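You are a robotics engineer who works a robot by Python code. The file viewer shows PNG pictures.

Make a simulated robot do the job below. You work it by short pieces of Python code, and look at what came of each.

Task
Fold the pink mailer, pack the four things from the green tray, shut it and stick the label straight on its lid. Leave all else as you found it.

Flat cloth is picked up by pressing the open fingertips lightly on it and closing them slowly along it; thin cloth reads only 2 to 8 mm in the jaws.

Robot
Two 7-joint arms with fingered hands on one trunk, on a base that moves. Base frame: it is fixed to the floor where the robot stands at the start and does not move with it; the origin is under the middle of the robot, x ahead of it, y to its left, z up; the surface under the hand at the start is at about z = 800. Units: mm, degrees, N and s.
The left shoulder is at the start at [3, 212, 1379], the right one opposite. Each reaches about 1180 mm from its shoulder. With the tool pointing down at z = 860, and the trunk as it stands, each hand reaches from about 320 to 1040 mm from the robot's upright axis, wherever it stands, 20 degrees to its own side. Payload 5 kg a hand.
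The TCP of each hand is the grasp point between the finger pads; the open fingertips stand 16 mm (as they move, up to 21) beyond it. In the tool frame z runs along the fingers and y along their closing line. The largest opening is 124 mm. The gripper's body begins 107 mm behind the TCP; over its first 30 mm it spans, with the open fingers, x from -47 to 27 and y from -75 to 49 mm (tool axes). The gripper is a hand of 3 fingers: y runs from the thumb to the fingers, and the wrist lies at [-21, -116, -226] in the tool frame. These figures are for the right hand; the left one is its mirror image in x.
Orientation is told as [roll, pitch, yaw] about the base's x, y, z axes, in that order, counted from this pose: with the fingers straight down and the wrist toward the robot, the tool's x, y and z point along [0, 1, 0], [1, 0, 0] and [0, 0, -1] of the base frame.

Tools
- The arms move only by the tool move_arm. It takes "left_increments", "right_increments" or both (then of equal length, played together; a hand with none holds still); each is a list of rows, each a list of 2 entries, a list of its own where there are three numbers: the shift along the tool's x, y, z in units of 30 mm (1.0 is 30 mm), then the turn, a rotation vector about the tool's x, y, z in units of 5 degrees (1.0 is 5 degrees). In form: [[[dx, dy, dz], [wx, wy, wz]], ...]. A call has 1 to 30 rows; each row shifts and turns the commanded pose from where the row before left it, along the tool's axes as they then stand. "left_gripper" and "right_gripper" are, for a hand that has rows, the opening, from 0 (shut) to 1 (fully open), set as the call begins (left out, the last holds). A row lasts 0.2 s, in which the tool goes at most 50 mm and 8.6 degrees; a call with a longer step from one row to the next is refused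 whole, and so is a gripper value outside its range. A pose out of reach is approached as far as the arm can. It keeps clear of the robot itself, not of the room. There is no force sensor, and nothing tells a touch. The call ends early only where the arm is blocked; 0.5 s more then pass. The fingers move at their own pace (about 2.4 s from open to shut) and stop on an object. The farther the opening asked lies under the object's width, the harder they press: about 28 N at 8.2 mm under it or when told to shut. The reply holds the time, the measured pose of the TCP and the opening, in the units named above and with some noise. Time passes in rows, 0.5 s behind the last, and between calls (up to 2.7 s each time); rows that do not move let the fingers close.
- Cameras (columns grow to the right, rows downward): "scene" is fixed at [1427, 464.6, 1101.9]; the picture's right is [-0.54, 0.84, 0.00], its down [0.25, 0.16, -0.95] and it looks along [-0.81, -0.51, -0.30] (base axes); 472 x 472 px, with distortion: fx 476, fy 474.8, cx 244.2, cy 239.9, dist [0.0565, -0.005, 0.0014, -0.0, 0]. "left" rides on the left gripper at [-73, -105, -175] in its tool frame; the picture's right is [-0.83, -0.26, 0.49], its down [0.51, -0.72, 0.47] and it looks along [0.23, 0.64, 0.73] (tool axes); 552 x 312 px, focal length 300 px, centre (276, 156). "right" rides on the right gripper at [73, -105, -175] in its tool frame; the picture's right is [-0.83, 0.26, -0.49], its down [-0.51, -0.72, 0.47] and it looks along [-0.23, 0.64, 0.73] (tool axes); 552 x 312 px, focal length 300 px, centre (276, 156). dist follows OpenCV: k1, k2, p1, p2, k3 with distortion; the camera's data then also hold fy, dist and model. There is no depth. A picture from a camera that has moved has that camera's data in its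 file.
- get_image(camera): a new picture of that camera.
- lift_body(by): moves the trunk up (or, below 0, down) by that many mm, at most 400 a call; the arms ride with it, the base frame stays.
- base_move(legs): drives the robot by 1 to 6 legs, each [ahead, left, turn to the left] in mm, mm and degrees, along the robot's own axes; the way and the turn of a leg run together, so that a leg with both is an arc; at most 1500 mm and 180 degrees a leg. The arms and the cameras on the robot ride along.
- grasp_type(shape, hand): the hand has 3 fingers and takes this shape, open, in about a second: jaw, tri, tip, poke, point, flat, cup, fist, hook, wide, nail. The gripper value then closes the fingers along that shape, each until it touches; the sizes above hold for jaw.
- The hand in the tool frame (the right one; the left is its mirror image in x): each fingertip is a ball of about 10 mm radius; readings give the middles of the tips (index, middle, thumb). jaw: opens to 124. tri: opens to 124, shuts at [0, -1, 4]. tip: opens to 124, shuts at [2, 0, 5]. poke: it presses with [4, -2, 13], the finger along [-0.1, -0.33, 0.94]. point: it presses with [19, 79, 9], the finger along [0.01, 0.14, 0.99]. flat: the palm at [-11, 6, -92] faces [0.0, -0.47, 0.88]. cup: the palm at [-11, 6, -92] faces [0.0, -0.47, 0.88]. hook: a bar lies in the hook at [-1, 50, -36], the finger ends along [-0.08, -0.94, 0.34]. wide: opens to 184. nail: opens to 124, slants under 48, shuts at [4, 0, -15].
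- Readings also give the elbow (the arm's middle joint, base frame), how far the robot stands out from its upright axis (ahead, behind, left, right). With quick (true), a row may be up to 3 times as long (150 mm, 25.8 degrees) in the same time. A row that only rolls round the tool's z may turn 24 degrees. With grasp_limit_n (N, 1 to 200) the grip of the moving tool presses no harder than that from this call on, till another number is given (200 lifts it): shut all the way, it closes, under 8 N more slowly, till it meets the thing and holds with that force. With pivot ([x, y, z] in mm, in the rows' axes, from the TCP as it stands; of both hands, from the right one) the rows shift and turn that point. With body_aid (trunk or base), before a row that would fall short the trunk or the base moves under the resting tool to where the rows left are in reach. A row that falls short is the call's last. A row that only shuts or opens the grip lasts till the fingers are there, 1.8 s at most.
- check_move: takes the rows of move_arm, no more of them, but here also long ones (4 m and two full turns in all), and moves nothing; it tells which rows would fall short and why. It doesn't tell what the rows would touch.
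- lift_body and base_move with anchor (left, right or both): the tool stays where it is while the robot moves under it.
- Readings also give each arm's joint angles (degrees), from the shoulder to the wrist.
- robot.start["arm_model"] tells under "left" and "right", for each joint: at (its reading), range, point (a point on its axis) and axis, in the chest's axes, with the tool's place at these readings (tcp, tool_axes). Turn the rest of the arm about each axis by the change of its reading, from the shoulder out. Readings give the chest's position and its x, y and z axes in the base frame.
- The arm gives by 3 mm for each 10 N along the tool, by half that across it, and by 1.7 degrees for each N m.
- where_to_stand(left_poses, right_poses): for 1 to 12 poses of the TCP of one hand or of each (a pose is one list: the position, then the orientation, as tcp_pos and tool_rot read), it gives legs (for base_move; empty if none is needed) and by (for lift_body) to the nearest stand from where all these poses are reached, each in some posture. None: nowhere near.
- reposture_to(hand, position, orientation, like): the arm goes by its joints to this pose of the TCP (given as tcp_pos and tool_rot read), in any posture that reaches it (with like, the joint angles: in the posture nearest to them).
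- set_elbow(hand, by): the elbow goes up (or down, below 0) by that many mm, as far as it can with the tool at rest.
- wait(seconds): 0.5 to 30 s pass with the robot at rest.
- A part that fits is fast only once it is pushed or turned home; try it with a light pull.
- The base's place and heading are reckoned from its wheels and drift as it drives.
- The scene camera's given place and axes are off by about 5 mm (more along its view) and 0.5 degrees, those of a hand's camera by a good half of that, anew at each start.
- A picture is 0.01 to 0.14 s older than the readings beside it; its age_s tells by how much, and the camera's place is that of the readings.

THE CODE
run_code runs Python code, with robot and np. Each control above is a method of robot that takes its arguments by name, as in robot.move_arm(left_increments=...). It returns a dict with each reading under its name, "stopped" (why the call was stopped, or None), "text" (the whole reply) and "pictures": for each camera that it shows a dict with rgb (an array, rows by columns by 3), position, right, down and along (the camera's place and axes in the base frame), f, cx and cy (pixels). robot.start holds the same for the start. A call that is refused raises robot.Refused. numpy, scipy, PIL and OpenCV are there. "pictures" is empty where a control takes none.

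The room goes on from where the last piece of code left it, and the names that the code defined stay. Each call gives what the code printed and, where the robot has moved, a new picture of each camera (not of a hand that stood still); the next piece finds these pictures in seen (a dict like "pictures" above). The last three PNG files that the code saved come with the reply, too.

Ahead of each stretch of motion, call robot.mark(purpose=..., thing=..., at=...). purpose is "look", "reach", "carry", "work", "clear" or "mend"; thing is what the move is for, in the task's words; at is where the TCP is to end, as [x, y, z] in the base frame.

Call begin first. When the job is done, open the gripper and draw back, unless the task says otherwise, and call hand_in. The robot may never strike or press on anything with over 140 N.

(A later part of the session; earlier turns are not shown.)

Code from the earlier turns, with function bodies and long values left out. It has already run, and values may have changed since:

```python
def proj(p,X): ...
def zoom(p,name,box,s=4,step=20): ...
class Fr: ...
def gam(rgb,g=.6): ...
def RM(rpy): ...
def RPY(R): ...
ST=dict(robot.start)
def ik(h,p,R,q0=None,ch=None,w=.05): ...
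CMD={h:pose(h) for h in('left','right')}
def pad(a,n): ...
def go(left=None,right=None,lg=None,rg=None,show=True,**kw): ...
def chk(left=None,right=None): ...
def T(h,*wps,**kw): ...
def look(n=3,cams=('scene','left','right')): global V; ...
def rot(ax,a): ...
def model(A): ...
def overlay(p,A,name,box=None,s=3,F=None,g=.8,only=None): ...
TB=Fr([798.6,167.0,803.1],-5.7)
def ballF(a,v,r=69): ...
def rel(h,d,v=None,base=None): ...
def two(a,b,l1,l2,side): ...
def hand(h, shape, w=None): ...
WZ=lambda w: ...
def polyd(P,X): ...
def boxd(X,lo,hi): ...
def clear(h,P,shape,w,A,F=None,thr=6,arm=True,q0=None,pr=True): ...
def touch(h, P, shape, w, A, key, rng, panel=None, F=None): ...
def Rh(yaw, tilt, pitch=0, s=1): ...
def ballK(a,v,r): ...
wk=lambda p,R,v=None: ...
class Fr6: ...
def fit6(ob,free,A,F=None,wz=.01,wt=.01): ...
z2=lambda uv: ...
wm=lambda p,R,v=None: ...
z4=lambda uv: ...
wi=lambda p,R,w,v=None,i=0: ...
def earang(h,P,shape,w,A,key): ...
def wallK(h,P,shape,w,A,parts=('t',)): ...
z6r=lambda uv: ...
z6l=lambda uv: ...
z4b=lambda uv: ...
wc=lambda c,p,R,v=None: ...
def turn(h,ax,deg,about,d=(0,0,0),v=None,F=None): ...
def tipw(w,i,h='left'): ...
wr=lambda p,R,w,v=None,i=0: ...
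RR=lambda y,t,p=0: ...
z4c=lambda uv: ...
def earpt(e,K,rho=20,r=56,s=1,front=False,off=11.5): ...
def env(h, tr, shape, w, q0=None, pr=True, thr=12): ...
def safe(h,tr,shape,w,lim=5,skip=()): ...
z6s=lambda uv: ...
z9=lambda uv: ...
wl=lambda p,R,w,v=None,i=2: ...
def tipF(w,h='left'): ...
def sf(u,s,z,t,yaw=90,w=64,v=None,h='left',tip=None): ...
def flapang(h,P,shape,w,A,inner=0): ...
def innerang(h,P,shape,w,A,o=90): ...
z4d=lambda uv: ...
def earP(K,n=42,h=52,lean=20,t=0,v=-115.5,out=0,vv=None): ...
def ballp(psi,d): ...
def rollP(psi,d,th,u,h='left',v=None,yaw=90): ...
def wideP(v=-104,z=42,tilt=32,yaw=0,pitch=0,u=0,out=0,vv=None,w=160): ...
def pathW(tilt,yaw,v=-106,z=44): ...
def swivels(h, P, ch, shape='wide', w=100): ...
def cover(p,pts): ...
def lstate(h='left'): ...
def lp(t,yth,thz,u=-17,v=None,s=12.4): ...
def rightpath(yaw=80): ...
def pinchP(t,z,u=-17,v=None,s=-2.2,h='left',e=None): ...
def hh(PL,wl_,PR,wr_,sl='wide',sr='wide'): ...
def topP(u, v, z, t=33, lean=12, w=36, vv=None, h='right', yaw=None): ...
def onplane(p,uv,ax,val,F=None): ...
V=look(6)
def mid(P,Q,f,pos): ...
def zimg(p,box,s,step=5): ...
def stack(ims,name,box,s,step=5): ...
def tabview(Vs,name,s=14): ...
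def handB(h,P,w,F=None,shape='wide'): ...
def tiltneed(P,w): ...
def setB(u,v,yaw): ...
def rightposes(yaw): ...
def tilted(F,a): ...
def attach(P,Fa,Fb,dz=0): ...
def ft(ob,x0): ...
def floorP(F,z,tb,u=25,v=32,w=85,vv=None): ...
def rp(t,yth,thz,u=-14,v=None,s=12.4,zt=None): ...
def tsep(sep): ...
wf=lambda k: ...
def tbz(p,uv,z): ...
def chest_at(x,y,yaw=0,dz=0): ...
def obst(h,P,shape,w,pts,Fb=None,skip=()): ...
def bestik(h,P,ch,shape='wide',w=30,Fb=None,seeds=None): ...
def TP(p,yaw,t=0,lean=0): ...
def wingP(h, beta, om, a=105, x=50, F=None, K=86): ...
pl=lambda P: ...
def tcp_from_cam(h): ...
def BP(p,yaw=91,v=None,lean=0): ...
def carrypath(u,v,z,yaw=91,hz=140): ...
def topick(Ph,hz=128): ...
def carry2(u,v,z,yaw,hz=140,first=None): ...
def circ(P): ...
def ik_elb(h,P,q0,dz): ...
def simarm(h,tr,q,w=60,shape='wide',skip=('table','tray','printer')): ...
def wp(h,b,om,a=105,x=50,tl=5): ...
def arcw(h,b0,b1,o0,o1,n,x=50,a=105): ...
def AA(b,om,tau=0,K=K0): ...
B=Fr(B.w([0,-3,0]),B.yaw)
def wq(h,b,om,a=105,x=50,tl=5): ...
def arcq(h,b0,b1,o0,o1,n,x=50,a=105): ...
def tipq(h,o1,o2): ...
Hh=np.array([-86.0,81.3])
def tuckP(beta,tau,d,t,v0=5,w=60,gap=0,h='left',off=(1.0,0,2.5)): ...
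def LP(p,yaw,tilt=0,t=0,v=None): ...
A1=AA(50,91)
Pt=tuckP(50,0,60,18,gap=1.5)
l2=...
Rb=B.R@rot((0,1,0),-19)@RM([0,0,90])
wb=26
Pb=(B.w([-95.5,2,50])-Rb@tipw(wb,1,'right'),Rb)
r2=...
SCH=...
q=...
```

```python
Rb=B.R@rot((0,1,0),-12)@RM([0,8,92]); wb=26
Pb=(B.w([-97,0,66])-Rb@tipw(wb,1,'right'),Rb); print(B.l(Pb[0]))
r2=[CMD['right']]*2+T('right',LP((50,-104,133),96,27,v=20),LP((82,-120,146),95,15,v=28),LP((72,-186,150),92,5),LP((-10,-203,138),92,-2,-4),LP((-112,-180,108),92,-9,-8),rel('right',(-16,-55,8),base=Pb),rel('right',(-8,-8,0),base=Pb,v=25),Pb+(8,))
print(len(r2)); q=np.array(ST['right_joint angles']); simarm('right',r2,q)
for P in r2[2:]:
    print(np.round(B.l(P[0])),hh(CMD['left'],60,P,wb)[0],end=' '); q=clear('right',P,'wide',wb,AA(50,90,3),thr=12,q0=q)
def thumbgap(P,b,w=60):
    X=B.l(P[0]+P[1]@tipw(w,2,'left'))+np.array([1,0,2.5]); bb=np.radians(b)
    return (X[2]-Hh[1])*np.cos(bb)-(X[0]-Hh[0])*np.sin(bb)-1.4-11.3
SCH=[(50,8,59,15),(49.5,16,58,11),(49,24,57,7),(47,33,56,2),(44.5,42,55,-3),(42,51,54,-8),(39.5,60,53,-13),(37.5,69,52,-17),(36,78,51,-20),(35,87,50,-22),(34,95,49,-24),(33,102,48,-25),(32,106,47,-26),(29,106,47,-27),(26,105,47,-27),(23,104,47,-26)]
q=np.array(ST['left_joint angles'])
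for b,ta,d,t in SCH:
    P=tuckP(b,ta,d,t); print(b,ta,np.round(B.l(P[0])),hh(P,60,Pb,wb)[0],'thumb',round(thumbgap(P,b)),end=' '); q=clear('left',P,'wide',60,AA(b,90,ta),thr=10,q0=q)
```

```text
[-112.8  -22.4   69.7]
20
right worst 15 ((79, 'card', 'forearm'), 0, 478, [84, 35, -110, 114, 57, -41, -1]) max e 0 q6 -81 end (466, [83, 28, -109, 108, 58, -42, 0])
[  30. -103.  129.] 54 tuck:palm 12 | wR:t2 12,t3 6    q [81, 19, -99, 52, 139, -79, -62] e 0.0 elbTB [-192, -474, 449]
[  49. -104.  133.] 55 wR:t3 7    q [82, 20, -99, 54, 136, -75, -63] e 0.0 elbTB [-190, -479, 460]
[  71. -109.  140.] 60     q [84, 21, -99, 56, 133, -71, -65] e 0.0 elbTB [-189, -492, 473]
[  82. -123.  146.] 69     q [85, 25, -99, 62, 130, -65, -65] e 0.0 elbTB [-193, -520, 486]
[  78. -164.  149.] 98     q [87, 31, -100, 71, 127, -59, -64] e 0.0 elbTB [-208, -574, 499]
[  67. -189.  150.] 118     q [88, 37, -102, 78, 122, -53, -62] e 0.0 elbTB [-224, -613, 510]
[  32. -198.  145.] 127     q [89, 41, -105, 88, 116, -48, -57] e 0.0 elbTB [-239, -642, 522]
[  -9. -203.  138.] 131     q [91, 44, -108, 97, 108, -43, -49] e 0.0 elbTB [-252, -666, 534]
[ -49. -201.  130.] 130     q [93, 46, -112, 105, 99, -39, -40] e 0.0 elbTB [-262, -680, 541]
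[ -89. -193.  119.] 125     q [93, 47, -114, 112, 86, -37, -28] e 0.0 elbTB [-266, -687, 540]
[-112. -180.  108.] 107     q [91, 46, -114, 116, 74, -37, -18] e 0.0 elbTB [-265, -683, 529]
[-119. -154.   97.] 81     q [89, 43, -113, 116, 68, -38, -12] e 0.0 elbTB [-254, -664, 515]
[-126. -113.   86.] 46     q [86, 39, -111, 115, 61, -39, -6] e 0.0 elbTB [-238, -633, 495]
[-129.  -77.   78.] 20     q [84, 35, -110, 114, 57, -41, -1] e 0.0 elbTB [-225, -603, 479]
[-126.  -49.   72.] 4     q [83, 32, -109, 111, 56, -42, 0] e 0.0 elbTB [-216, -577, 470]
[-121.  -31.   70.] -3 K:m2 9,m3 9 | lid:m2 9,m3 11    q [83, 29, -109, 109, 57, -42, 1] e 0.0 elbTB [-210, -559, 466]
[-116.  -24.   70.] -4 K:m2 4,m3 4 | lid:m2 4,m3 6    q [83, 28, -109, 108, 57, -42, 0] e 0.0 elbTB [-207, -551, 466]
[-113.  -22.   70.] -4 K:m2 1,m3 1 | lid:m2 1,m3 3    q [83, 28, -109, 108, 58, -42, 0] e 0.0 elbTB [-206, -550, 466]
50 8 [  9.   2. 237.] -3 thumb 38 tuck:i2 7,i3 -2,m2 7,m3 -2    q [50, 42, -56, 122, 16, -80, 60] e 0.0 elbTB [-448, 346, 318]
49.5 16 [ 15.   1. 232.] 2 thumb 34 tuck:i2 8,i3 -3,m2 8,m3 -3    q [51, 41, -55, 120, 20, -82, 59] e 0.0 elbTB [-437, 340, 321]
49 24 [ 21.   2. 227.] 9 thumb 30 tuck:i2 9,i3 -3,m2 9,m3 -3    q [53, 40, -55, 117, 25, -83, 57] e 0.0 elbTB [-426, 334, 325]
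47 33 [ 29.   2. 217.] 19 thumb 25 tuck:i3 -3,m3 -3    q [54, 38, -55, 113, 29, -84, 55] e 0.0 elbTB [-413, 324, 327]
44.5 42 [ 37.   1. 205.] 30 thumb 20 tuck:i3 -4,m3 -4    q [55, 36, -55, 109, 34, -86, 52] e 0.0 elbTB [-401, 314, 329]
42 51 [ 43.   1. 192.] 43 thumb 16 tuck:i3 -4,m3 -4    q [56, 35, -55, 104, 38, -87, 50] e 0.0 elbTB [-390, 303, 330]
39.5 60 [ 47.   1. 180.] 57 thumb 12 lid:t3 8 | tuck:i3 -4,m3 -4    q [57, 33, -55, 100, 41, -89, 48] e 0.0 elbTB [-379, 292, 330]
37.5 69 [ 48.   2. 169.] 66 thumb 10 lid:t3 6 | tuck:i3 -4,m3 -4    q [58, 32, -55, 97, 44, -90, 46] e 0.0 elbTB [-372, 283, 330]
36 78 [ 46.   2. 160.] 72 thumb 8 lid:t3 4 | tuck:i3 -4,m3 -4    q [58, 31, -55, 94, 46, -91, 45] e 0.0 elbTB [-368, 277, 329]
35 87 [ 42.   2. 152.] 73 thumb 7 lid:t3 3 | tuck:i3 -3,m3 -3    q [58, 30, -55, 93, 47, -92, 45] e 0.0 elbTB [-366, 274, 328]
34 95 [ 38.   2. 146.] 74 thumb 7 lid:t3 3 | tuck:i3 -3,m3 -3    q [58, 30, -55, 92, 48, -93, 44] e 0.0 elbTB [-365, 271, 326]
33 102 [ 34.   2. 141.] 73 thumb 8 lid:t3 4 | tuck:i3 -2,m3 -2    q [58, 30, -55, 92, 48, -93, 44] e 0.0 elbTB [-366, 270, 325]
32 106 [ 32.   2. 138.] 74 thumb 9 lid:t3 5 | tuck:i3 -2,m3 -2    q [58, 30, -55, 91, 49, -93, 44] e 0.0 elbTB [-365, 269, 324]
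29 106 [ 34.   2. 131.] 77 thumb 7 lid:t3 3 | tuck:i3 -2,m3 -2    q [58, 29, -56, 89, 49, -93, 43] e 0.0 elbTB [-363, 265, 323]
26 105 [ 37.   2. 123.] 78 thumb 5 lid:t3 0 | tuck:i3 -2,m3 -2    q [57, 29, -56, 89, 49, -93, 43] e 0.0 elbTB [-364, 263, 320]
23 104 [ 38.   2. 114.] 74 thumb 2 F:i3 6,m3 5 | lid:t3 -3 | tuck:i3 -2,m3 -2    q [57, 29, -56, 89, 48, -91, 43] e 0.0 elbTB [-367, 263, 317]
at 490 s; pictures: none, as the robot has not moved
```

```python
def mk(lean,tt,yaw,v0):
    Rb=B.R@rot((0,1,0),lean)@RM([0,tt,yaw]); Pb=(B.w([-97,v0,66])-Rb@tipw(wb,1,'right'),Rb)
    r2=[CMD['right']]*2+T('right',LP((50,-104,133),96,27,v=20),LP((82,-120,146),95,15,v=28),LP((72,-186,150),92,5),LP((-10,-203,138),yaw,-2,-tt/2),LP((-112,-180,108),yaw,-9,-tt),rel('right',(-16,-55,8),base=Pb),rel('right',(-8,-8,0),base=Pb,v=25),Pb+(8,))
    return Pb,r2
for cfg in[(-12,0,92,-8),(-12,-4,96,-8),(-11,-3,92,-12),(-12,-6,95,-5)]:
    Pb,r2=mk(*cfg); print(cfg,min(hh(CMD['left'],60,P,wb)[0] for P in r2),min(hh(tuckP(*s),60,Pb,wb)[0] for s in SCH)); simarm('right',r2,np.array(ST['right_joint angles'])); clear('right',Pb,'wide',wb,AA(50,90,3),thr=12,arm=False)
```

```text
(-12, 0, 92, -8) 31 32
right worst 15 ((50, 'card', 'forearm'), 0, 460, [80, 40, -107, 114, 60, -33, -9]) max e 0 q6 -81 end (445, [79, 33, -106, 108, 60, -34, -7])
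K:m2 2,m3 1 | lid:m2 2,m3 4    
(-12, -4, 96, -8) 50 49
right worst 12 ((40, 'card', 'cam'), 0, 510, [87, 51, -110, 113, 95, -30, -46]) max e 0 q6 -81 end (449, [80, 34, -107, 107, 69, -29, -20])
K:m2 3,m3 1,t3 10 | lid:m2 3,m3 5    
(-11, -3, 92, -12) 48 48
right worst 14 ((44, 'card', 'forearm'), 0, 462, [80, 42, -108, 113, 66, -29, -15]) max e 0 q6 -81 end (443, [79, 35, -106, 108, 64, -30, -12])
K:m2 1,m3 1 | lid:m2 1,m3 3    
(-12, -6, 95, -5) 54 56
right worst 12 ((34, 'card', 'cam'), 0, 505, [86, 52, -110, 113, 97, -28, -48]) max e 0 q6 -81 end (442, [79, 35, -106, 107, 69, -27, -20])
K:m2 3,m3 1,t3 11 | lid:m2 3,m3 5
at 490 s; pictures: none, as the robot has not moved
```

```python
Pb,r2=mk(-12,-1,93,-8)
safe('right',r2,'wide',wb,lim=15)
robot.mark(purpose='reach',thing='back wall of the mailer, to steady it',at=Pb[0].tolist())
go(right=r2,rg=wb/184)
look(2)
A1=AA(50,90,0)
overlay(V['right'],A1,'a.png',s=2); overlay(V['left'],A1,'b.png',s=2); overlay(V['scene'],A1,'c.png',box=(180,40,452,320),s=3)
```

```text
right {'label': (26, 't3', 12), 'printer': (27, 't3', 12)} q [79, 33, -106, 108, 62, -32, -10]
t 496.0 stopped None
left B [  2.4   4.8 243.1] rpy [ -0.1 -18.2  -0.1] w 59.9 elb [-392.7  399.7  316.2] err [0.6 3.3 2. ]
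right B [-112.1  -29.6   66.1] rpy [-12.1  -0.6  93.1] w 28.7 elb [-206.3 -551.8  459.9] err [-0.4  1.8 -0.2]
at 496 s; pictures: scene, right, a.png, b.png, c.png
```

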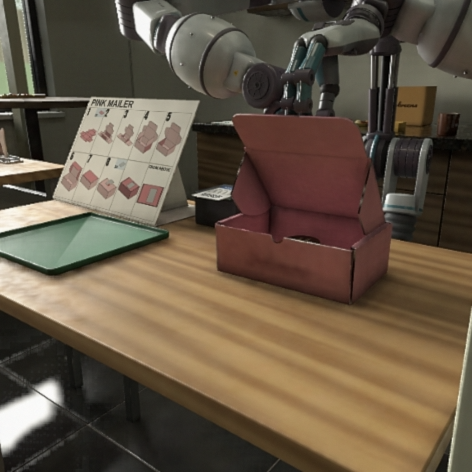

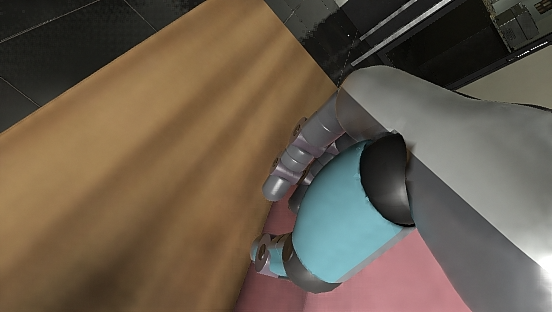

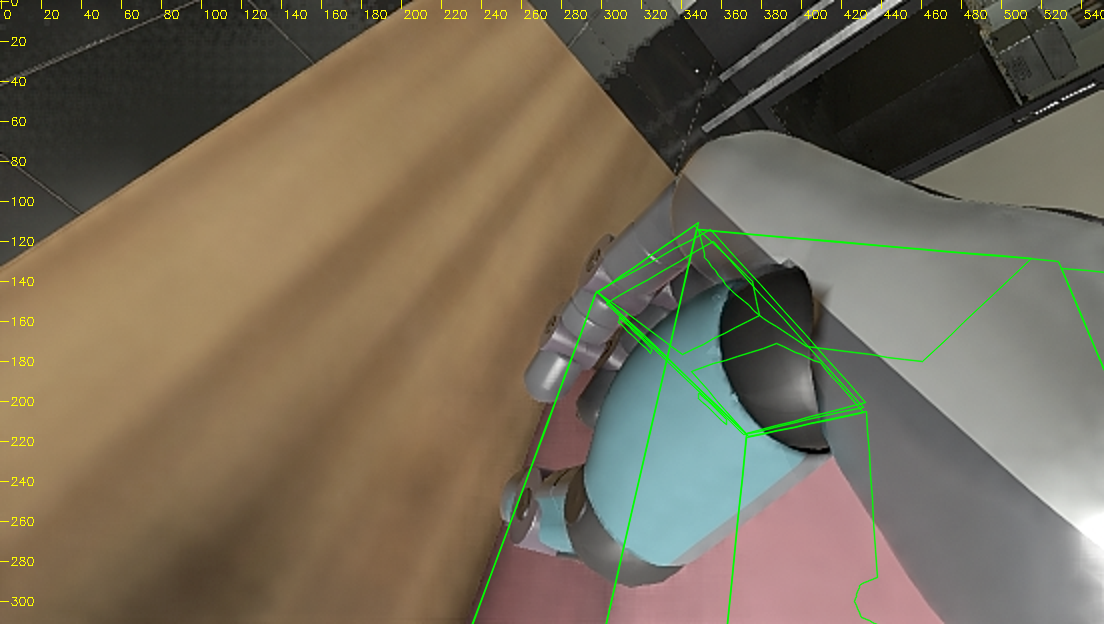

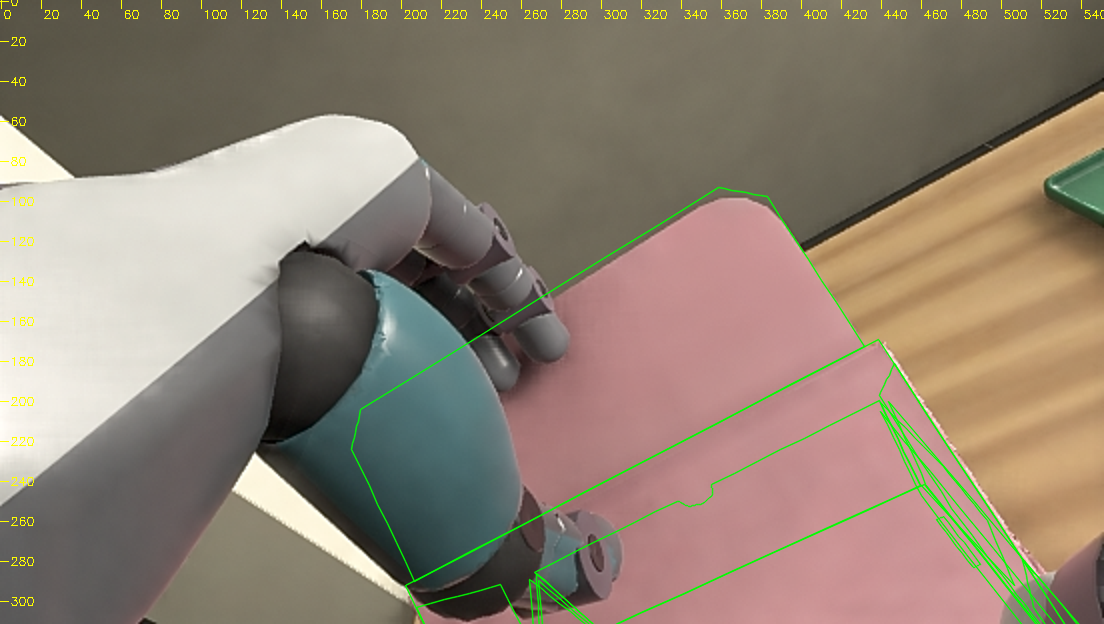

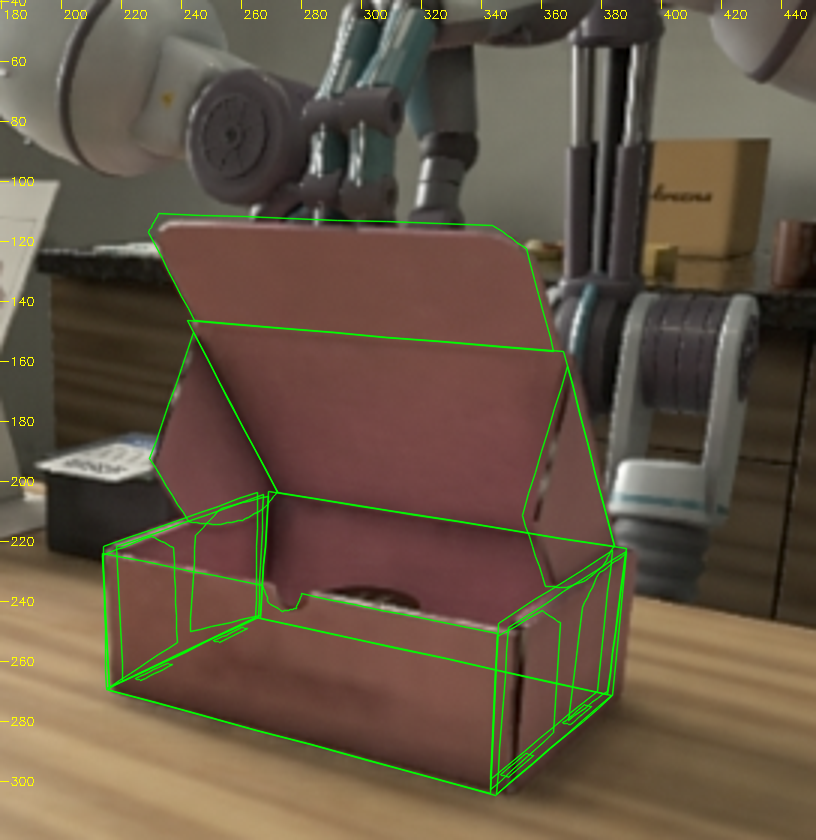

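```python
SCH=[(49.5,5,60,16.5),(49.5,11,59,14),(49.5,17,58,11),(49,24,57,7),(47.3,33,56,2),(45,42,55,-3),(43,49,54,-7)]
robot.mark(purpose='work',thing='front flap of the mailer lid',at=tuckP(*SCH[-1])[0].tolist())
go(left=[tuckP(*s) for s in SCH])
print(ST['left_fingertips'])
look(2)
A1=AA(43,90,49)
overlay(V['left'],A1,'b.png',s=2); overlay(V['scene'],A1,'c.png',box=(180,40,452,320),s=3)
```

```text
t 498.4 stopped None
left B [ 42.8   3.5 197.7] rpy [-0.3  6.4 -0.2] w 60.0 elb [-330.   351.1  330.4] err [1.8 2.  1.1]
right B [-112.3  -29.7   65.7] rpy [-12.1  -0.5  93.1] w 28.7 elb [-204.7 -550.1  460.3] err [-0.6  1.7 -0.6]
[[-9.0, 40.4, 4.9], [15.7, 38.5, 4.9], [0.1, -40.8, 3.0]]
at 498 s; pictures: scene, left, b.png, c.png
```

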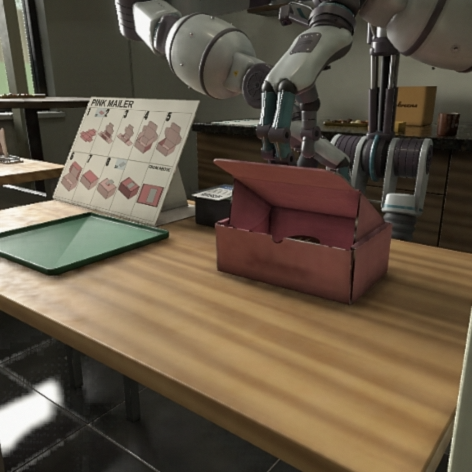

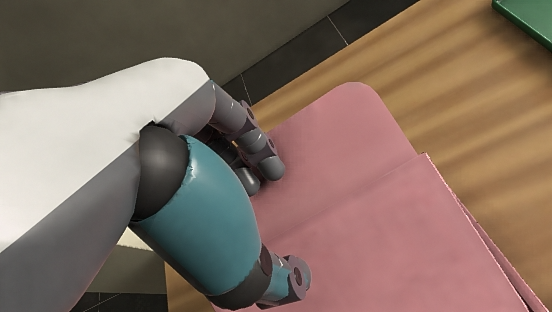

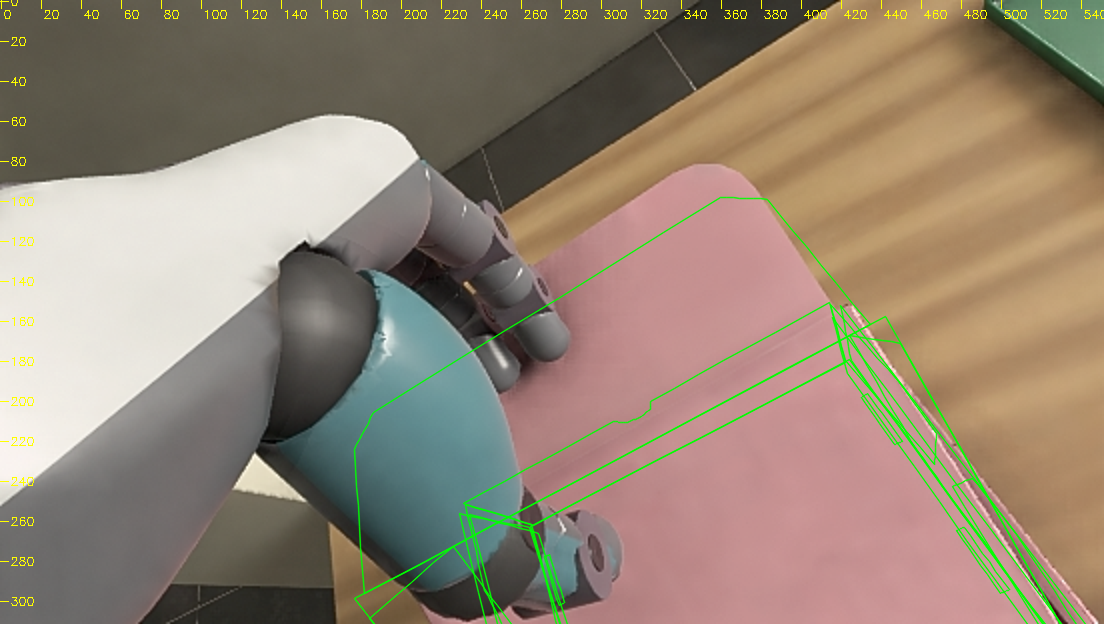

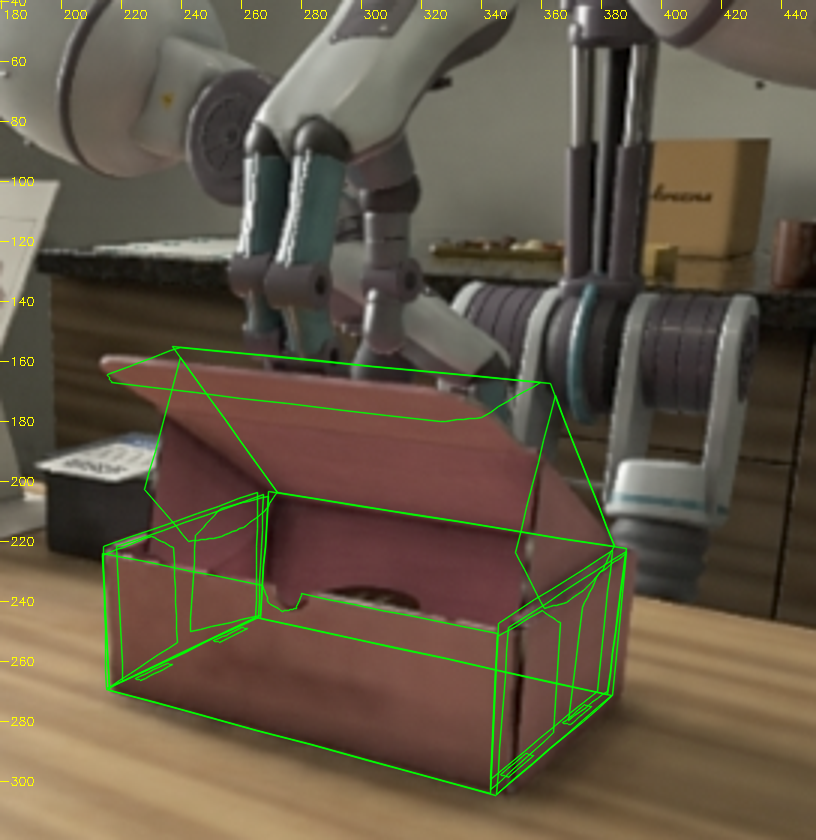

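```python
look(4,('scene','left','right'))
p=dict(V['scene']); p['rgb']=gam(p['rgb'],0.7); zoom(p,'a.png',(200,140,400,310),s=5,step=10)
ob=[(V['left'],'lid',(-314,-107),(426.5,152.5))]
for b,ta in((31,0),(31,5),(32,10),(30,0),(29,0),(33,15)):
    m,fn=model(AA(b,90,ta)); print(b,ta,proj(V['left'],B.w(fn['lid']([-314,-107,-1.4]))),proj(V['scene'],B.w(fn['lid']([-314,107,0]))),proj(V['scene'],B.w(fn['tuck']([-386.5,0,0]))),proj(V['left'],B.w(fn['tuck']([-386.5,-85,0]))))
overlay(V['left'],AA(31.5,90,5),'b.png',s=2); overlay(V['scene'],AA(31.5,90,5),'c.png',box=(200,140,400,310),s=5)
```

```text
31 0 [425.2 151.3] [355.4 187.6] [265.7 159.3] [344.6  83.3]
31 5 [425.2 151.3] [355.4 187.6] [264.4 163.6] [344.8  85. ]
32 10 [426.2 151.6] [355.9 185.8] [264.2 165.4] [345.3  86.2]
30 0 [424.2 151.1] [354.8 189.4] [264.9 162. ] [344.6  84.2]
29 0 [423.3 151. ] [354.3 191.3] [264.1 164.6] [344.7  85.2]
33 15 [427.2 151.9] [356.4 184. ] [264.  167.2] [346.   87.8]
at 498 s; pictures: a.png, b.png, c.png
```

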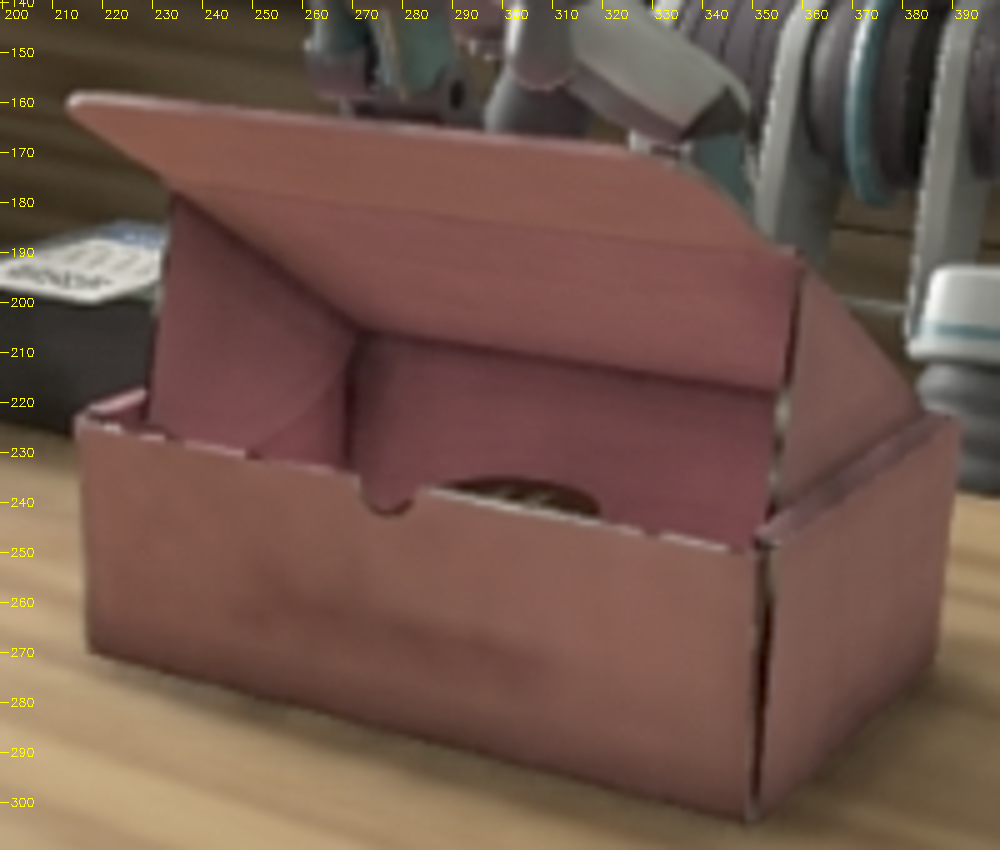

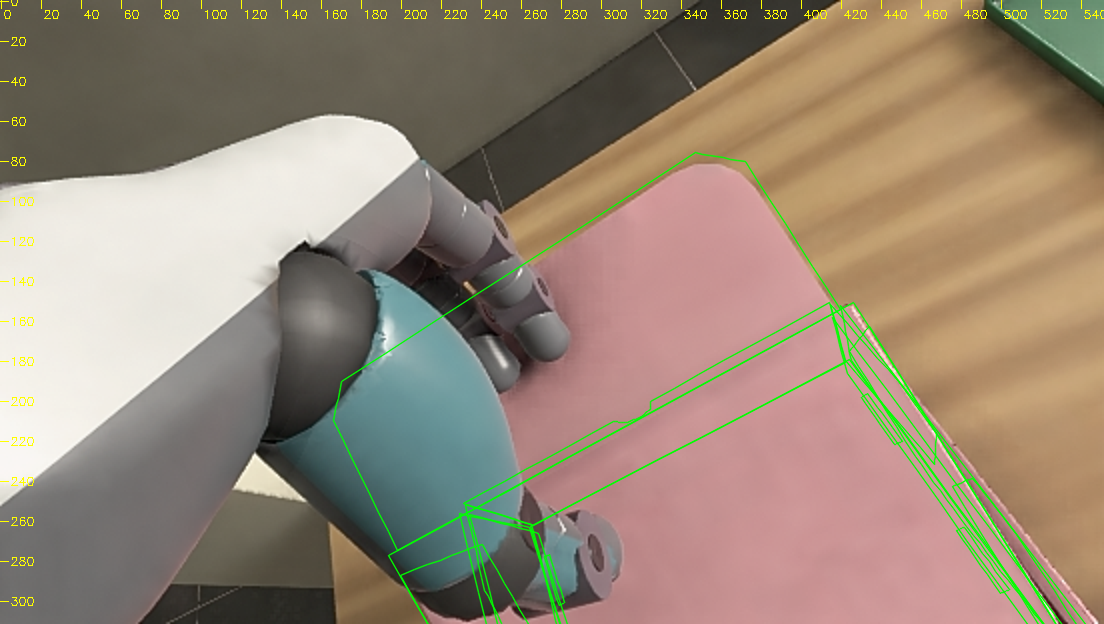

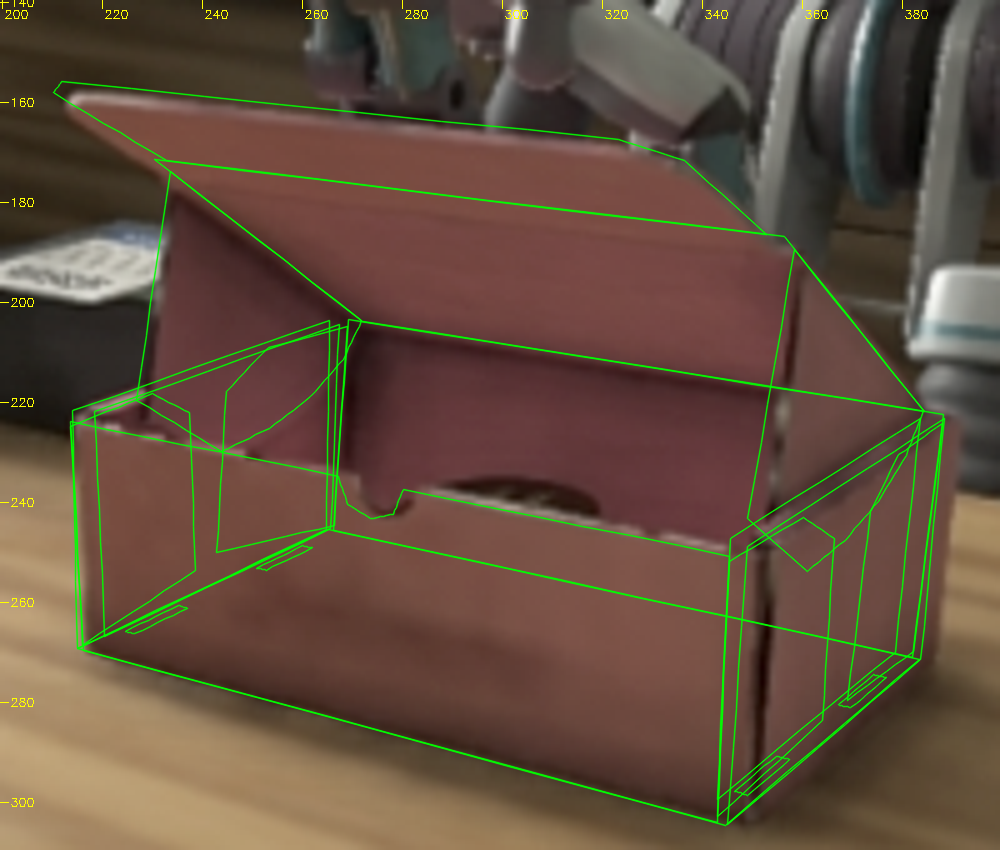

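```python
ws=40
def supP(beta,tau,d,v0=-93,gap=0,th=30,rho=0,sw=0,w=ws):
    b=np.radians(beta); e=np.radians(beta-tau); Cc=Hh+153*np.array([np.cos(b),np.sin(b)])
    X=Cc+d*np.array([np.cos(e),np.sin(e)])-(12.7+gap)*np.array([-np.sin(e),np.cos(e)])
    R=B.R@rot((0,1,0),rho)@RM([0,-(90-th),90+sw]); return (B.w([X[0],v0,X[1]])-R@tipw(w,2,'right'),R)
S2=[(29.7,0,16,64,-7),(32,8,16,63,-8),(34,18,17,62,-10),(35.5,28,19,61,-12),(36.5,38,22,60,-14),(37,48,26,59,-16),(37,57,30,58,-18),(36.5,65,33,57,-19)]
qR=np.array(ST['right_joint angles'])
for th,rho in((30,0),(35,0),(35,15),(40,10)):
    P0=supP(29.7,0,16,gap=4,th=th,rho=rho)
    r3=T('right',rel('right',(-14,-50,8)),LP((-112,-185,118),92,-8,0),LP((-20,-205,150),92,0,25),supP(29.7,0,16,-150,8,th,rho),P0+(18,))
    print('==',th,rho,len(r3)); q=simarm('right',r3,qR)
    for b,ta,dT,dF,t in S2[::2]+S2[-1:]:
        P=supP(b,ta,dT,th=th,rho=rho); print(b,ta,hh(tuckP(b,ta,dF,t),60,P,ws)[0],round(thumbgap(tuckP(b,ta,dF,t),b)),end=' '); q=clear('right',P,'wide',ws,AA(b,89,ta),thr=10,q0=q)
```

```text
== 30 0 18
right worst 17 ((-42, 'card', 'forearm'), 0, 301, [54, 31, -63, 66, 162, -59, -108]) max e 0 q6 -63 end (301, [54, 31, -63, 66, 162, -59, -108])
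29.7 0 37 48 lid:t2 9,t3 7 | tuck:t2 1,t3 -3 | card:forearm -40,upper 4    q [54, 31, -63, 67, 162, -59, -108] e 0.0 elbTB [-300, -583, 303]
34 18 41 36 lid:t2 8,t3 8 | tuck:t2 1,t3 -3 | card:forearm -38,upper 7    q [54, 32, -63, 69, 162, -58, -108] e 0.0 elbTB [-303, -591, 304]
36.5 38 47 23 tuck:t2 1,t3 -3 | card:forearm -38,upper 7    q [54, 32, -63, 70, 162, -58, -108] e 0.0 elbTB [-304, -592, 303]
37 57 47 12 tuck:t2 1,t3 -3 | card:forearm -42,upper 6    q [54, 32, -63, 68, 162, -58, -108] e 0.0 elbTB [-304, -588, 300]
36.5 65 47 8 tuck:t2 1,t3 -3 | card:forearm -45,upper 5    q [54, 31, -63, 68, 162, -59, -109] e 0.0 elbTB [-305, -586, 298]
== 35 0 17
right worst 15 ((-24, 'card', 'forearm'), 0, 318, [57, 33, -66, 69, 160, -57, -105]) max e 0 q6 -60 end (317, [57, 32, -66, 69, 159, -56, -105])
29.7 0 33 48 lid:t2 9,t3 7 | tuck:m3 10,t2 -0,t3 -4 | card:forearm -22,upper 9    q [57, 33, -66, 70, 159, -55, -105] e 0.0 elbTB [-293, -592, 319]
34 18 37 36 lid:t2 8,t3 7 | tuck:t2 -0,t3 -4 | card:forearm -21,upper 12    q [57, 33, -66, 72, 159, -54, -105] e 0.0 elbTB [-296, -599, 320]
36.5 38 42 23 lid:t2 9 | tuck:t2 -0,t3 -4 | card:forearm -21,upper 12    q [56, 34, -66, 72, 159, -54, -105] e 0.0 elbTB [-297, -601, 319]
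37 57 44 12 tuck:t2 -0,t3 -4 | card:forearm -25,upper 10    q [56, 33, -66, 71, 159, -55, -105] e 0.0 elbTB [-297, -597, 316]
36.5 65 44 8 tuck:t2 -0,t3 -4 | card:forearm -28,upper 9    q [56, 33, -66, 70, 159, -55, -106] e 0.0 elbTB [-297, -595, 314]
== 35 15 18
right worst 15 ((-15, 'card', 'forearm'), 0, 327, [59, 32, -69, 64, 163, -59, -93]) max e 0 q6 -62 end (324, [59, 31, -69, 64, 162, -57, -92])
29.7 0 30 48 lid:t3 8 | tuck:m3 -1,t2 0,t3 -3 | card:forearm -14,upper 8    q [59, 31, -69, 65, 162, -57, -92] e 0.0 elbTB [-281, -580, 326]
34 18 32 36 lid:t3 9 | tuck:m3 9,t2 -0,t3 -3 | card:forearm -13,upper 11    q [59, 32, -69, 67, 162, -56, -92] e 0.0 elbTB [-284, -587, 327]
36.5 38 36 23 tuck:t2 -0,t3 -4 | card:forearm -14,upper 11    q [59, 32, -69, 68, 162, -55, -92] e 0.0 elbTB [-285, -589, 326]
37 57 37 12 tuck:t2 -0,t3 -4 | card:forearm -18,upper 8    q [58, 32, -69, 67, 162, -56, -92] e 0.0 elbTB [-285, -584, 323]
36.5 65 37 8 tuck:t2 -0,t3 -4 | card:forearm -20,upper 7    q [58, 31, -69, 66, 162, -56, -93] e 0.0 elbTB [-286, -582, 321]
== 40 10 17
right worst 15 ((0, 'card', 'forearm'), 0, 339, [61, 32, -71, 67, 158, -55, -93]) max e 0 q6 -59 end (338, [61, 32, -71, 67, 158, -55, -93])
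29.7 0 27 48 lid:t3 8 | tuck:m3 0,t2 -1,t3 -4 | card:forearm 2,upper 19    q [61, 32, -71, 68, 158, -54, -93] e 0.0 elbTB [-276, -588, 340]
34 18 29 36 lid:t2 10,t3 8 | tuck:m3 9,t2 -2,t3 -4 | card:forearm 3,upper 21    q [61, 33, -71, 70, 158, -53, -92] e 0.0 elbTB [-279, -595, 341]
36.5 38 33 23 tuck:t2 -2,t3 -5 | card:forearm 2,upper 21    q [61, 33, -71, 71, 158, -53, -92] e 0.0 elbTB [-280, -596, 341]
37 57 35 12 tuck:t2 -2,t3 -5 | card:forearm -1,upper 18    q [60, 33, -71, 69, 158, -54, -93] e 0.0 elbTB [-280, -592, 338]
36.5 65 35 8 tuck:t2 -2,t3 -5 | card:forearm -4,upper 16    q [60, 33, -71, 69, 158, -54, -94] e 0.0 elbTB [-280, -590, 335]
at 498 s; pictures: none, as the robot has not moved
```

```python
for th,rho,sw in((35,0,0),(35,20,0),(35,0,15),(35,15,15),(40,10,-15),(35,-20,0),(35,-30,-15)):
    P=supP(37,48,26,th=th,rho=rho,sw=sw); q0,_,_=ik('right',P[0],P[1],np.array([57,33,-66,70,159,-55,-105.]))
    for dz in(60,120):
        q=ik_elb('right',P,q0,dz); q,e,pts=ik('right',P[0],P[1],q)
        print(th,rho,sw,dz,np.round(q).astype(int),round(e,1),np.round(TB.l(pts[3])),obst('right',P,'wide',ws,pts,skip=('table',)))
```

```text
35 0 0 60 [  58   34  -70   71  163  -54 -107] 0.0 [-291. -602.  329.] (-14, 'card', 'forearm')
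35 0 0 120 [  58   34  -70   71  163  -54 -107] 0.0 [-291. -602.  329.] (-14, 'card', 'forearm')
35 20 0 60 [ 59  31 -70  66 163 -56 -88] 0.0 [-282. -582.  326.] (-15, 'card', 'forearm')
35 20 0 120 [ 59  31 -70  66 163 -56 -88] 0.0 [-282. -582.  326.] (-15, 'card', 'forearm')
35 0 15 60 [  64   27  -75   57  163  -74 -107] 0.0 [-251. -546.  350.] (16, 'card', 'forearm')
35 0 15 120 [  64   27  -75   57  163  -74 -107] 0.0 [-251. -546.  350.] (16, 'card', 'forearm')
35 15 15 60 [ 63  23 -71  50 163 -79 -94] 0.0 [-251. -517.  334.] (1, 'card', 'forearm')
35 15 15 120 [ 63  23 -71  50 163 -79 -94] 0.0 [-251. -517.  334.] (1, 'card', 'forearm')
40 10 -15 60 [ 60  39 -75  83 163 -31 -95] 0.0 [-300. -640.  351.] (3, 'card', 'forearm')
40 10 -15 120 [ 60  39 -75  83 163 -31 -95] 0.0 [-300. -640.  351.] (3, 'card', 'forearm')
35 -20 0 60 [  57   36  -70   76  163  -52 -127] 0.0 [-302. -620.  329.] (-16, 'card', 'forearm')
35 -20 0 120 [  57   36  -70   76  163  -52 -127] 0.0 [-302. -620.  329.] (-16, 'card', 'forearm')
35 -30 -15 60 [  43   36  -56   85  163  -40 -141] 0.0 [-367. -631.  265.] (-56, 'card', 'forearm')
35 -30 -15 120 [  43   36  -56   85  163  -40 -141] 0.0 [-367. -631.  265.] (-56, 'card', 'forearm')
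at 498 s; pictures: none, as the robot has not moved
```

```python
OL=np.array([1.0,2.0,2.0])
def supL(beta,tau,d,v0=93,gap=0,th=30,rho=0,sw=0,w=ws):
    b=np.radians(beta); e=np.radians(beta-tau); Cc=Hh+153*np.array([np.cos(b),np.sin(b)])
    X=Cc+d*np.array([np.cos(e),np.sin(e)])-(12.7+gap)*np.array([-np.sin(e),np.cos(e)])
    R=B.R@rot((0,1,0),rho)@RM([0,-(90-th),-90-sw]); return (B.w(np.array([X[0],v0,X[1]])-OL)-R@tipw(w,2,'left'),R)
def tR(b,ta,d,t,gap=0,v0=-8): return tuckP(b,ta,d,t,v0=v0,gap=gap,h='right',off=(0.3,0,-0.3))
qL=np.array(ST['left_joint angles']); qR=np.array(ST['right_joint angles'])
for th,rho,sw in((30,0,0),(30,0,-12),(33,10,-12),(33,10,-20)):
    P0=supL(29.7,0,16,gap=5,th=th,rho=rho,sw=sw)
    l3=T('left',rel('left',(0,8,26),25),LP((45,90,232),-35,0,12),LP((55,160,205),-68,0,38),supL(29.7,0,16,140,8,th,rho,sw),P0+(16,))
    print('==',th,rho,sw,len(l3)); q=simarm('left',l3,qL,w=ws,skip=())
    for b,ta,dT,dF,t in S2[::2]+S2[-1:]:
        P=supL(b,ta,dT,th=th,rho=rho,sw=sw); print(b,ta,hh(P,ws,tR(b,ta,dF,t),60),end=' '); q=clear('left',P,'wide',ws,AA(b,89,ta),thr=10,q0=q)
r3=[CMD['right']]*2+T('right',rel('right',(-8,0,30),22),LP((-100,-30,150),75,-8,0),LP((-30,-22,215),40,0,-3),LP((42,-10,238),8,0,-6),tR(29.7,0,63,-7,gap=12)+(22,))
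q=simarm('right',r3,qR)
simarm('right',[tR(b,ta,dF,t) for b,ta,dT,dF,t in S2]+[tR(33,102,48,-25),tR(23,104,47,-26)],q)
```

```text
== 30 0 0 22
left worst 19 ((28, 'pillar', 'wrist'), 0, 274, [48, 27, -26, 46, 134, -95, -97]) max e 0 q6 -97 end (265, [47, 26, -26, 50, 133, -92, -96])
29.7 0 (38, np.str_('m3'), np.str_('i3')) lid:t2 7,t3 7 | tuck:t2 0,t3 -2    q [46, 27, -26, 51, 134, -92, -95] e 0.0 elbTB [-410, 255, 264]
34 18 (42, np.str_('m3'), np.str_('i3')) lid:t2 6,t3 7 | tuck:t2 -0,t3 -1    q [45, 28, -26, 54, 134, -91, -94] e 0.0 elbTB [-418, 261, 261]
36.5 38 (46, np.str_('m3'), np.str_('i3')) lid:t2 9 | tuck:t2 -0,t3 -1    q [45, 28, -26, 54, 134, -91, -94] e 0.0 elbTB [-420, 262, 260]
37 57 (48, np.str_('i3'), np.str_('t2')) tuck:t2 0,t3 -1    q [45, 27, -26, 53, 134, -91, -95] e 0.0 elbTB [-417, 258, 260]
36.5 65 (48, np.str_('i3'), np.str_('t2')) tuck:t2 1,t3 -1 | wL:t3 10    q [45, 27, -26, 52, 134, -92, -96] e 0.0 elbTB [-416, 257, 259]
== 30 0 -12 21
left worst 18 ((78, 'pillar', 'wrist'), 0, 241, [39, 30, -22, 60, 134, -80, -95]) max e 0 q6 -88 end (234, [38, 29, -22, 63, 134, -77, -94])
29.7 0 (41, np.str_('m3'), np.str_('i3')) lid:t2 2,t3 3 | tuck:m3 8,t2 -2,t3 -3    q [38, 30, -22, 64, 134, -77, -93] e 0.0 elbTB [-466, 274, 234]
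34 18 (43, np.str_('m3'), np.str_('i3')) lid:t2 1,t3 3 | tuck:t2 -1,t3 -2 | wL:t2 9    q [37, 31, -22, 66, 134, -76, -93] e 0.0 elbTB [-473, 278, 233]
36.5 38 (48, np.str_('m3'), np.str_('i3')) lid:t2 4,t3 6 | tuck:t2 -0,t3 -1 | wL:t2 9    q [37, 31, -22, 67, 134, -76, -93] e 0.0 elbTB [-475, 279, 232]
37 57 (49, np.str_('m3'), np.str_('i2')) tuck:t2 1,t3 0 | wL:t2 8,t3 9    q [37, 30, -22, 65, 134, -76, -93] e 0.0 elbTB [-473, 276, 231]
36.5 65 (50, np.str_('m3'), np.str_('i2')) tuck:t2 2,t3 1 | wL:t2 6,t3 7    q [37, 30, -22, 65, 134, -77, -94] e 0.0 elbTB [-472, 274, 230]
== 33 10 -12 20
left worst 17 ((68, 'pillar', 'wrist'), 0, 254, [42, 32, -25, 60, 132, -77, -84]) max e 0 q6 -88 end (248, [41, 31, -26, 63, 131, -75, -83])
29.7 0 (37, np.str_('i3'), np.str_('i3')) lid:t2 4,t3 5 | tuck:m3 -2,t2 -2,t3 -3    q [40, 31, -26, 64, 131, -74, -82] e 0.0 elbTB [-456, 284, 248]
34 18 (38, np.str_('m3'), np.str_('i3')) lid:t2 3,t3 4 | tuck:m3 8,t2 -2,t3 -3    q [40, 32, -25, 66, 132, -74, -81] e 0.0 elbTB [-463, 289, 247]
36.5 38 (41, np.str_('m3'), np.str_('i2')) lid:t2 5,t3 7 | tuck:t2 -2,t3 -2    q [39, 32, -25, 67, 132, -73, -81] e 0.0 elbTB [-466, 289, 246]
37 57 (41, np.str_('m3'), np.str_('i2')) tuck:t2 -1,t3 -1    q [39, 32, -25, 65, 132, -74, -82] e 0.0 elbTB [-464, 286, 245]
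36.5 65 (42, np.str_('m3'), np.str_('i2')) tuck:t2 -1,t3 -1 | wL:t2 8,t3 9    q [39, 31, -25, 65, 132, -74, -83] e 0.0 elbTB [-463, 284, 244]
== 33 10 -20 20
left worst 17 ((99, 'pillar', 'wrist'), 0, 241, [37, 34, -23, 69, 131, -66, -82]) max e 0 q6 -88 end (236, [36, 33, -24, 71, 130, -64, -81])
29.7 0 (35, np.str_('i3'), np.str_('i3')) lid:t2 1,t3 2 | tuck:m3 -5,t2 -4,t3 -4    q [36, 33, -24, 72, 130, -64, -80] e 0.0 elbTB [-490, 296, 237]
34 18 (39, np.str_('i3'), np.str_('i3')) lid:t2 -0,t3 1 | tuck:m3 7,t2 -3,t3 -3 | wL:t2 9,t3 10    q [35, 34, -24, 74, 130, -63, -79] e 0.0 elbTB [-496, 301, 236]
36.5 38 (42, np.str_('m3'), np.str_('i2')) lid:t2 2,t3 3 | tuck:t2 -3,t3 -2 | wL:t2 8,t3 10    q [35, 34, -24, 74, 130, -63, -79] e 0.0 elbTB [-498, 302, 236]
37 57 (43, np.str_('m3'), np.str_('i2')) lid:t2 8,t3 9 | tuck:t2 -2,t3 -1 | wL:t2 7,t3 8    q [35, 34, -24, 73, 130, -63, -80] e 0.0 elbTB [-497, 298, 234]
36.5 65 (44, np.str_('m3'), np.str_('i2')) tuck:t2 -1,t3 -0 | wL:t2 5,t3 6    q [35, 34, -24, 72, 130, -64, -81] e 0.0 elbTB [-497, 296, 233]
right worst 0 ((69, 'card', 'forearm'), 0, 463, [83, 33, -110, 108, 61, -30, -7]) max e 0 q6 -82 end (478, [84, 20, -89, 95, 49, -82, 80])
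right worst 9 ((107, 'card', 'forearm'), 0, 427, [78, 16, -88, 79, 63, -80, 68]) max e 0 q6 -81 end (427, [78, 16, -88, 79, 63, -80, 68])
at 498 s; pictures: none, as the robot has not moved
```

```python
KW=dict(th=28,rho=0,sw=-7)
P0=supL(29.7,0,18,124,gap=6,**KW)
l3=T('left',rel('left',(0,8,26),25),LP((45,90,232),-35,0,12),LP((55,160,205),-66,0,40),supL(29.7,0,18,150,8,**KW),P0+(18,))
n=len(l3)
r3=[CMD['right']]*3+T('right',rel('right',(-8,0,30),22),LP((-100,-30,150),75,-8,0),LP((-30,-22,215),40,0,-3),LP((42,-10,238),8,0,-6),tR(29.7,0,63,-7,gap=14)+(22,),n=n-3)
print(n,len(r3),[hh(a,50,b,50)[0] for a,b in zip(pad(l3,len(r3)),r3)])
A1=AA(30,89,0); A2=AA(35,89,0)
for P in l3[1:]: clear('left',P,'wide',50,A1,thr=8,arm=False)
print('R')
for P in r3[3:]: clear('right',P,'wide',60,A2,thr=8,arm=False)
safe('left',l3,'wide',ws,lim=25); safe('right',r3,'wide',60,lim=20)
chk(l3,r3)
```

```text
20 20 [77, 89, 96, 104, 112, 112, 107, 105, 109, 103, 98, 93, 88, 88, 91, 96, 99, 95, 79, 68]
    
    
    
    
    
    
    
    
    
    
    
    
    
    
    
    
    
tuck:m3 5    
tuck:m3 7    
R
K:m3 5 | lid:m3 6    
    
    
    
    
    
    
    
    
    
    
    
    
    
    
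tuck:i3 4,m3 3    
tuck:i2 0,i3 -7,m2 0,m3 -7    
left {} q [43, 29, -22, 53, 135, -88, -96]
right {} q [84, 20, -89, 95, 49, -82, 80]
every row is in reach
left fingertips at the last pose, as now bent (base frame): [[823.0, 231.0, 1015.0], [848.0, 233.0, 1014.0], [829.0, 271.0, 944.0]]
right fingertips at the last pose, as now bent (base frame): [[824.0, 148.0, 1013.0], [823.0, 123.0, 1014.0], [778.0, 142.0, 1020.0]]
at 498 s; pictures: scene
```

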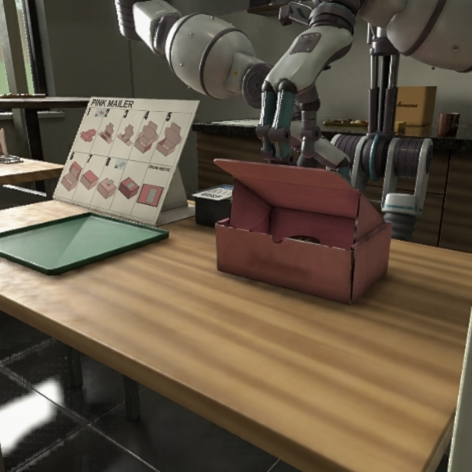

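```python
ws=58; KW=dict(th=28,rho=0,sw=-7,w=ws)
print([hh(supL(b,ta,dT,**KW),ws,tR(b,ta,dF,t,v0=-14),60)[0] for b,ta,dT,dF,t in S2])
P0=supL(29.7,0,18,124,gap=6,**KW)
l3=T('left',rel('left',(0,8,26),25),LP((45,90,236),-35,0,12),LP((55,158,213),-66,0,40),supL(29.7,0,18,150,8,**KW),P0+(18,))
n=len(l3)
r3=[CMD['right']]*3+T('right',rel('right',(-8,0,30),22),LP((-100,-30,150),75,-8,0),LP((-30,-24,215),40,0,-3),LP((42,-16,240),8,0,-6),tR(29.7,0,63,-7,gap=16,v0=-14)+(22,),n=n-3)
for P in l3[1:]: clear('left',P,'wide',ws,A2,thr=6,arm=False)
safe('left',l3,'wide',ws,lim=25); safe('right',r3,'wide',60,lim=20)
robot.mark(purpose='mend',thing='front flap of the mailer lid',at=P0[0].tolist())
go(left=l3,right=r3,rg=60/184)
look(3)
overlay(V['right'],A1,'a.png',s=2); overlay(V['left'],A1,'b.png',s=2); overlay(V['scene'],A1,'c.png',box=(180,60,452,320),s=3)
```

```text
[41, 43, 46, 48, 47, 47, 47, 48]
tuck:i3 5,m3 4    
    
    
    
    
    
    
    
    
    
    
    
    
    
    
    
tuck:m3 0    
tuck:m3 -4    
tuck:m3 -3    
left {} q [43, 29, -22, 54, 135, -87, -95]
right {} q [84, 21, -89, 96, 49, -82, 80]
t 503.5 stopped None
left B [ 73.7 105.9 185.5] rpy [  0.4 -62.2 -83.3] w 60.0 elb [-371.9  329.3  265.9] err [0.8 1.4 1.2]
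right B [ 48.4 -10.6 218.5] rpy [ 0.1  6.7 -0.1] w 59.5 elb [-168.1 -454.7  468. ] err [-0.8 -0.1 -1.8]
at 504 s; pictures: scene, right, left, a.png, b.png, c.png
```

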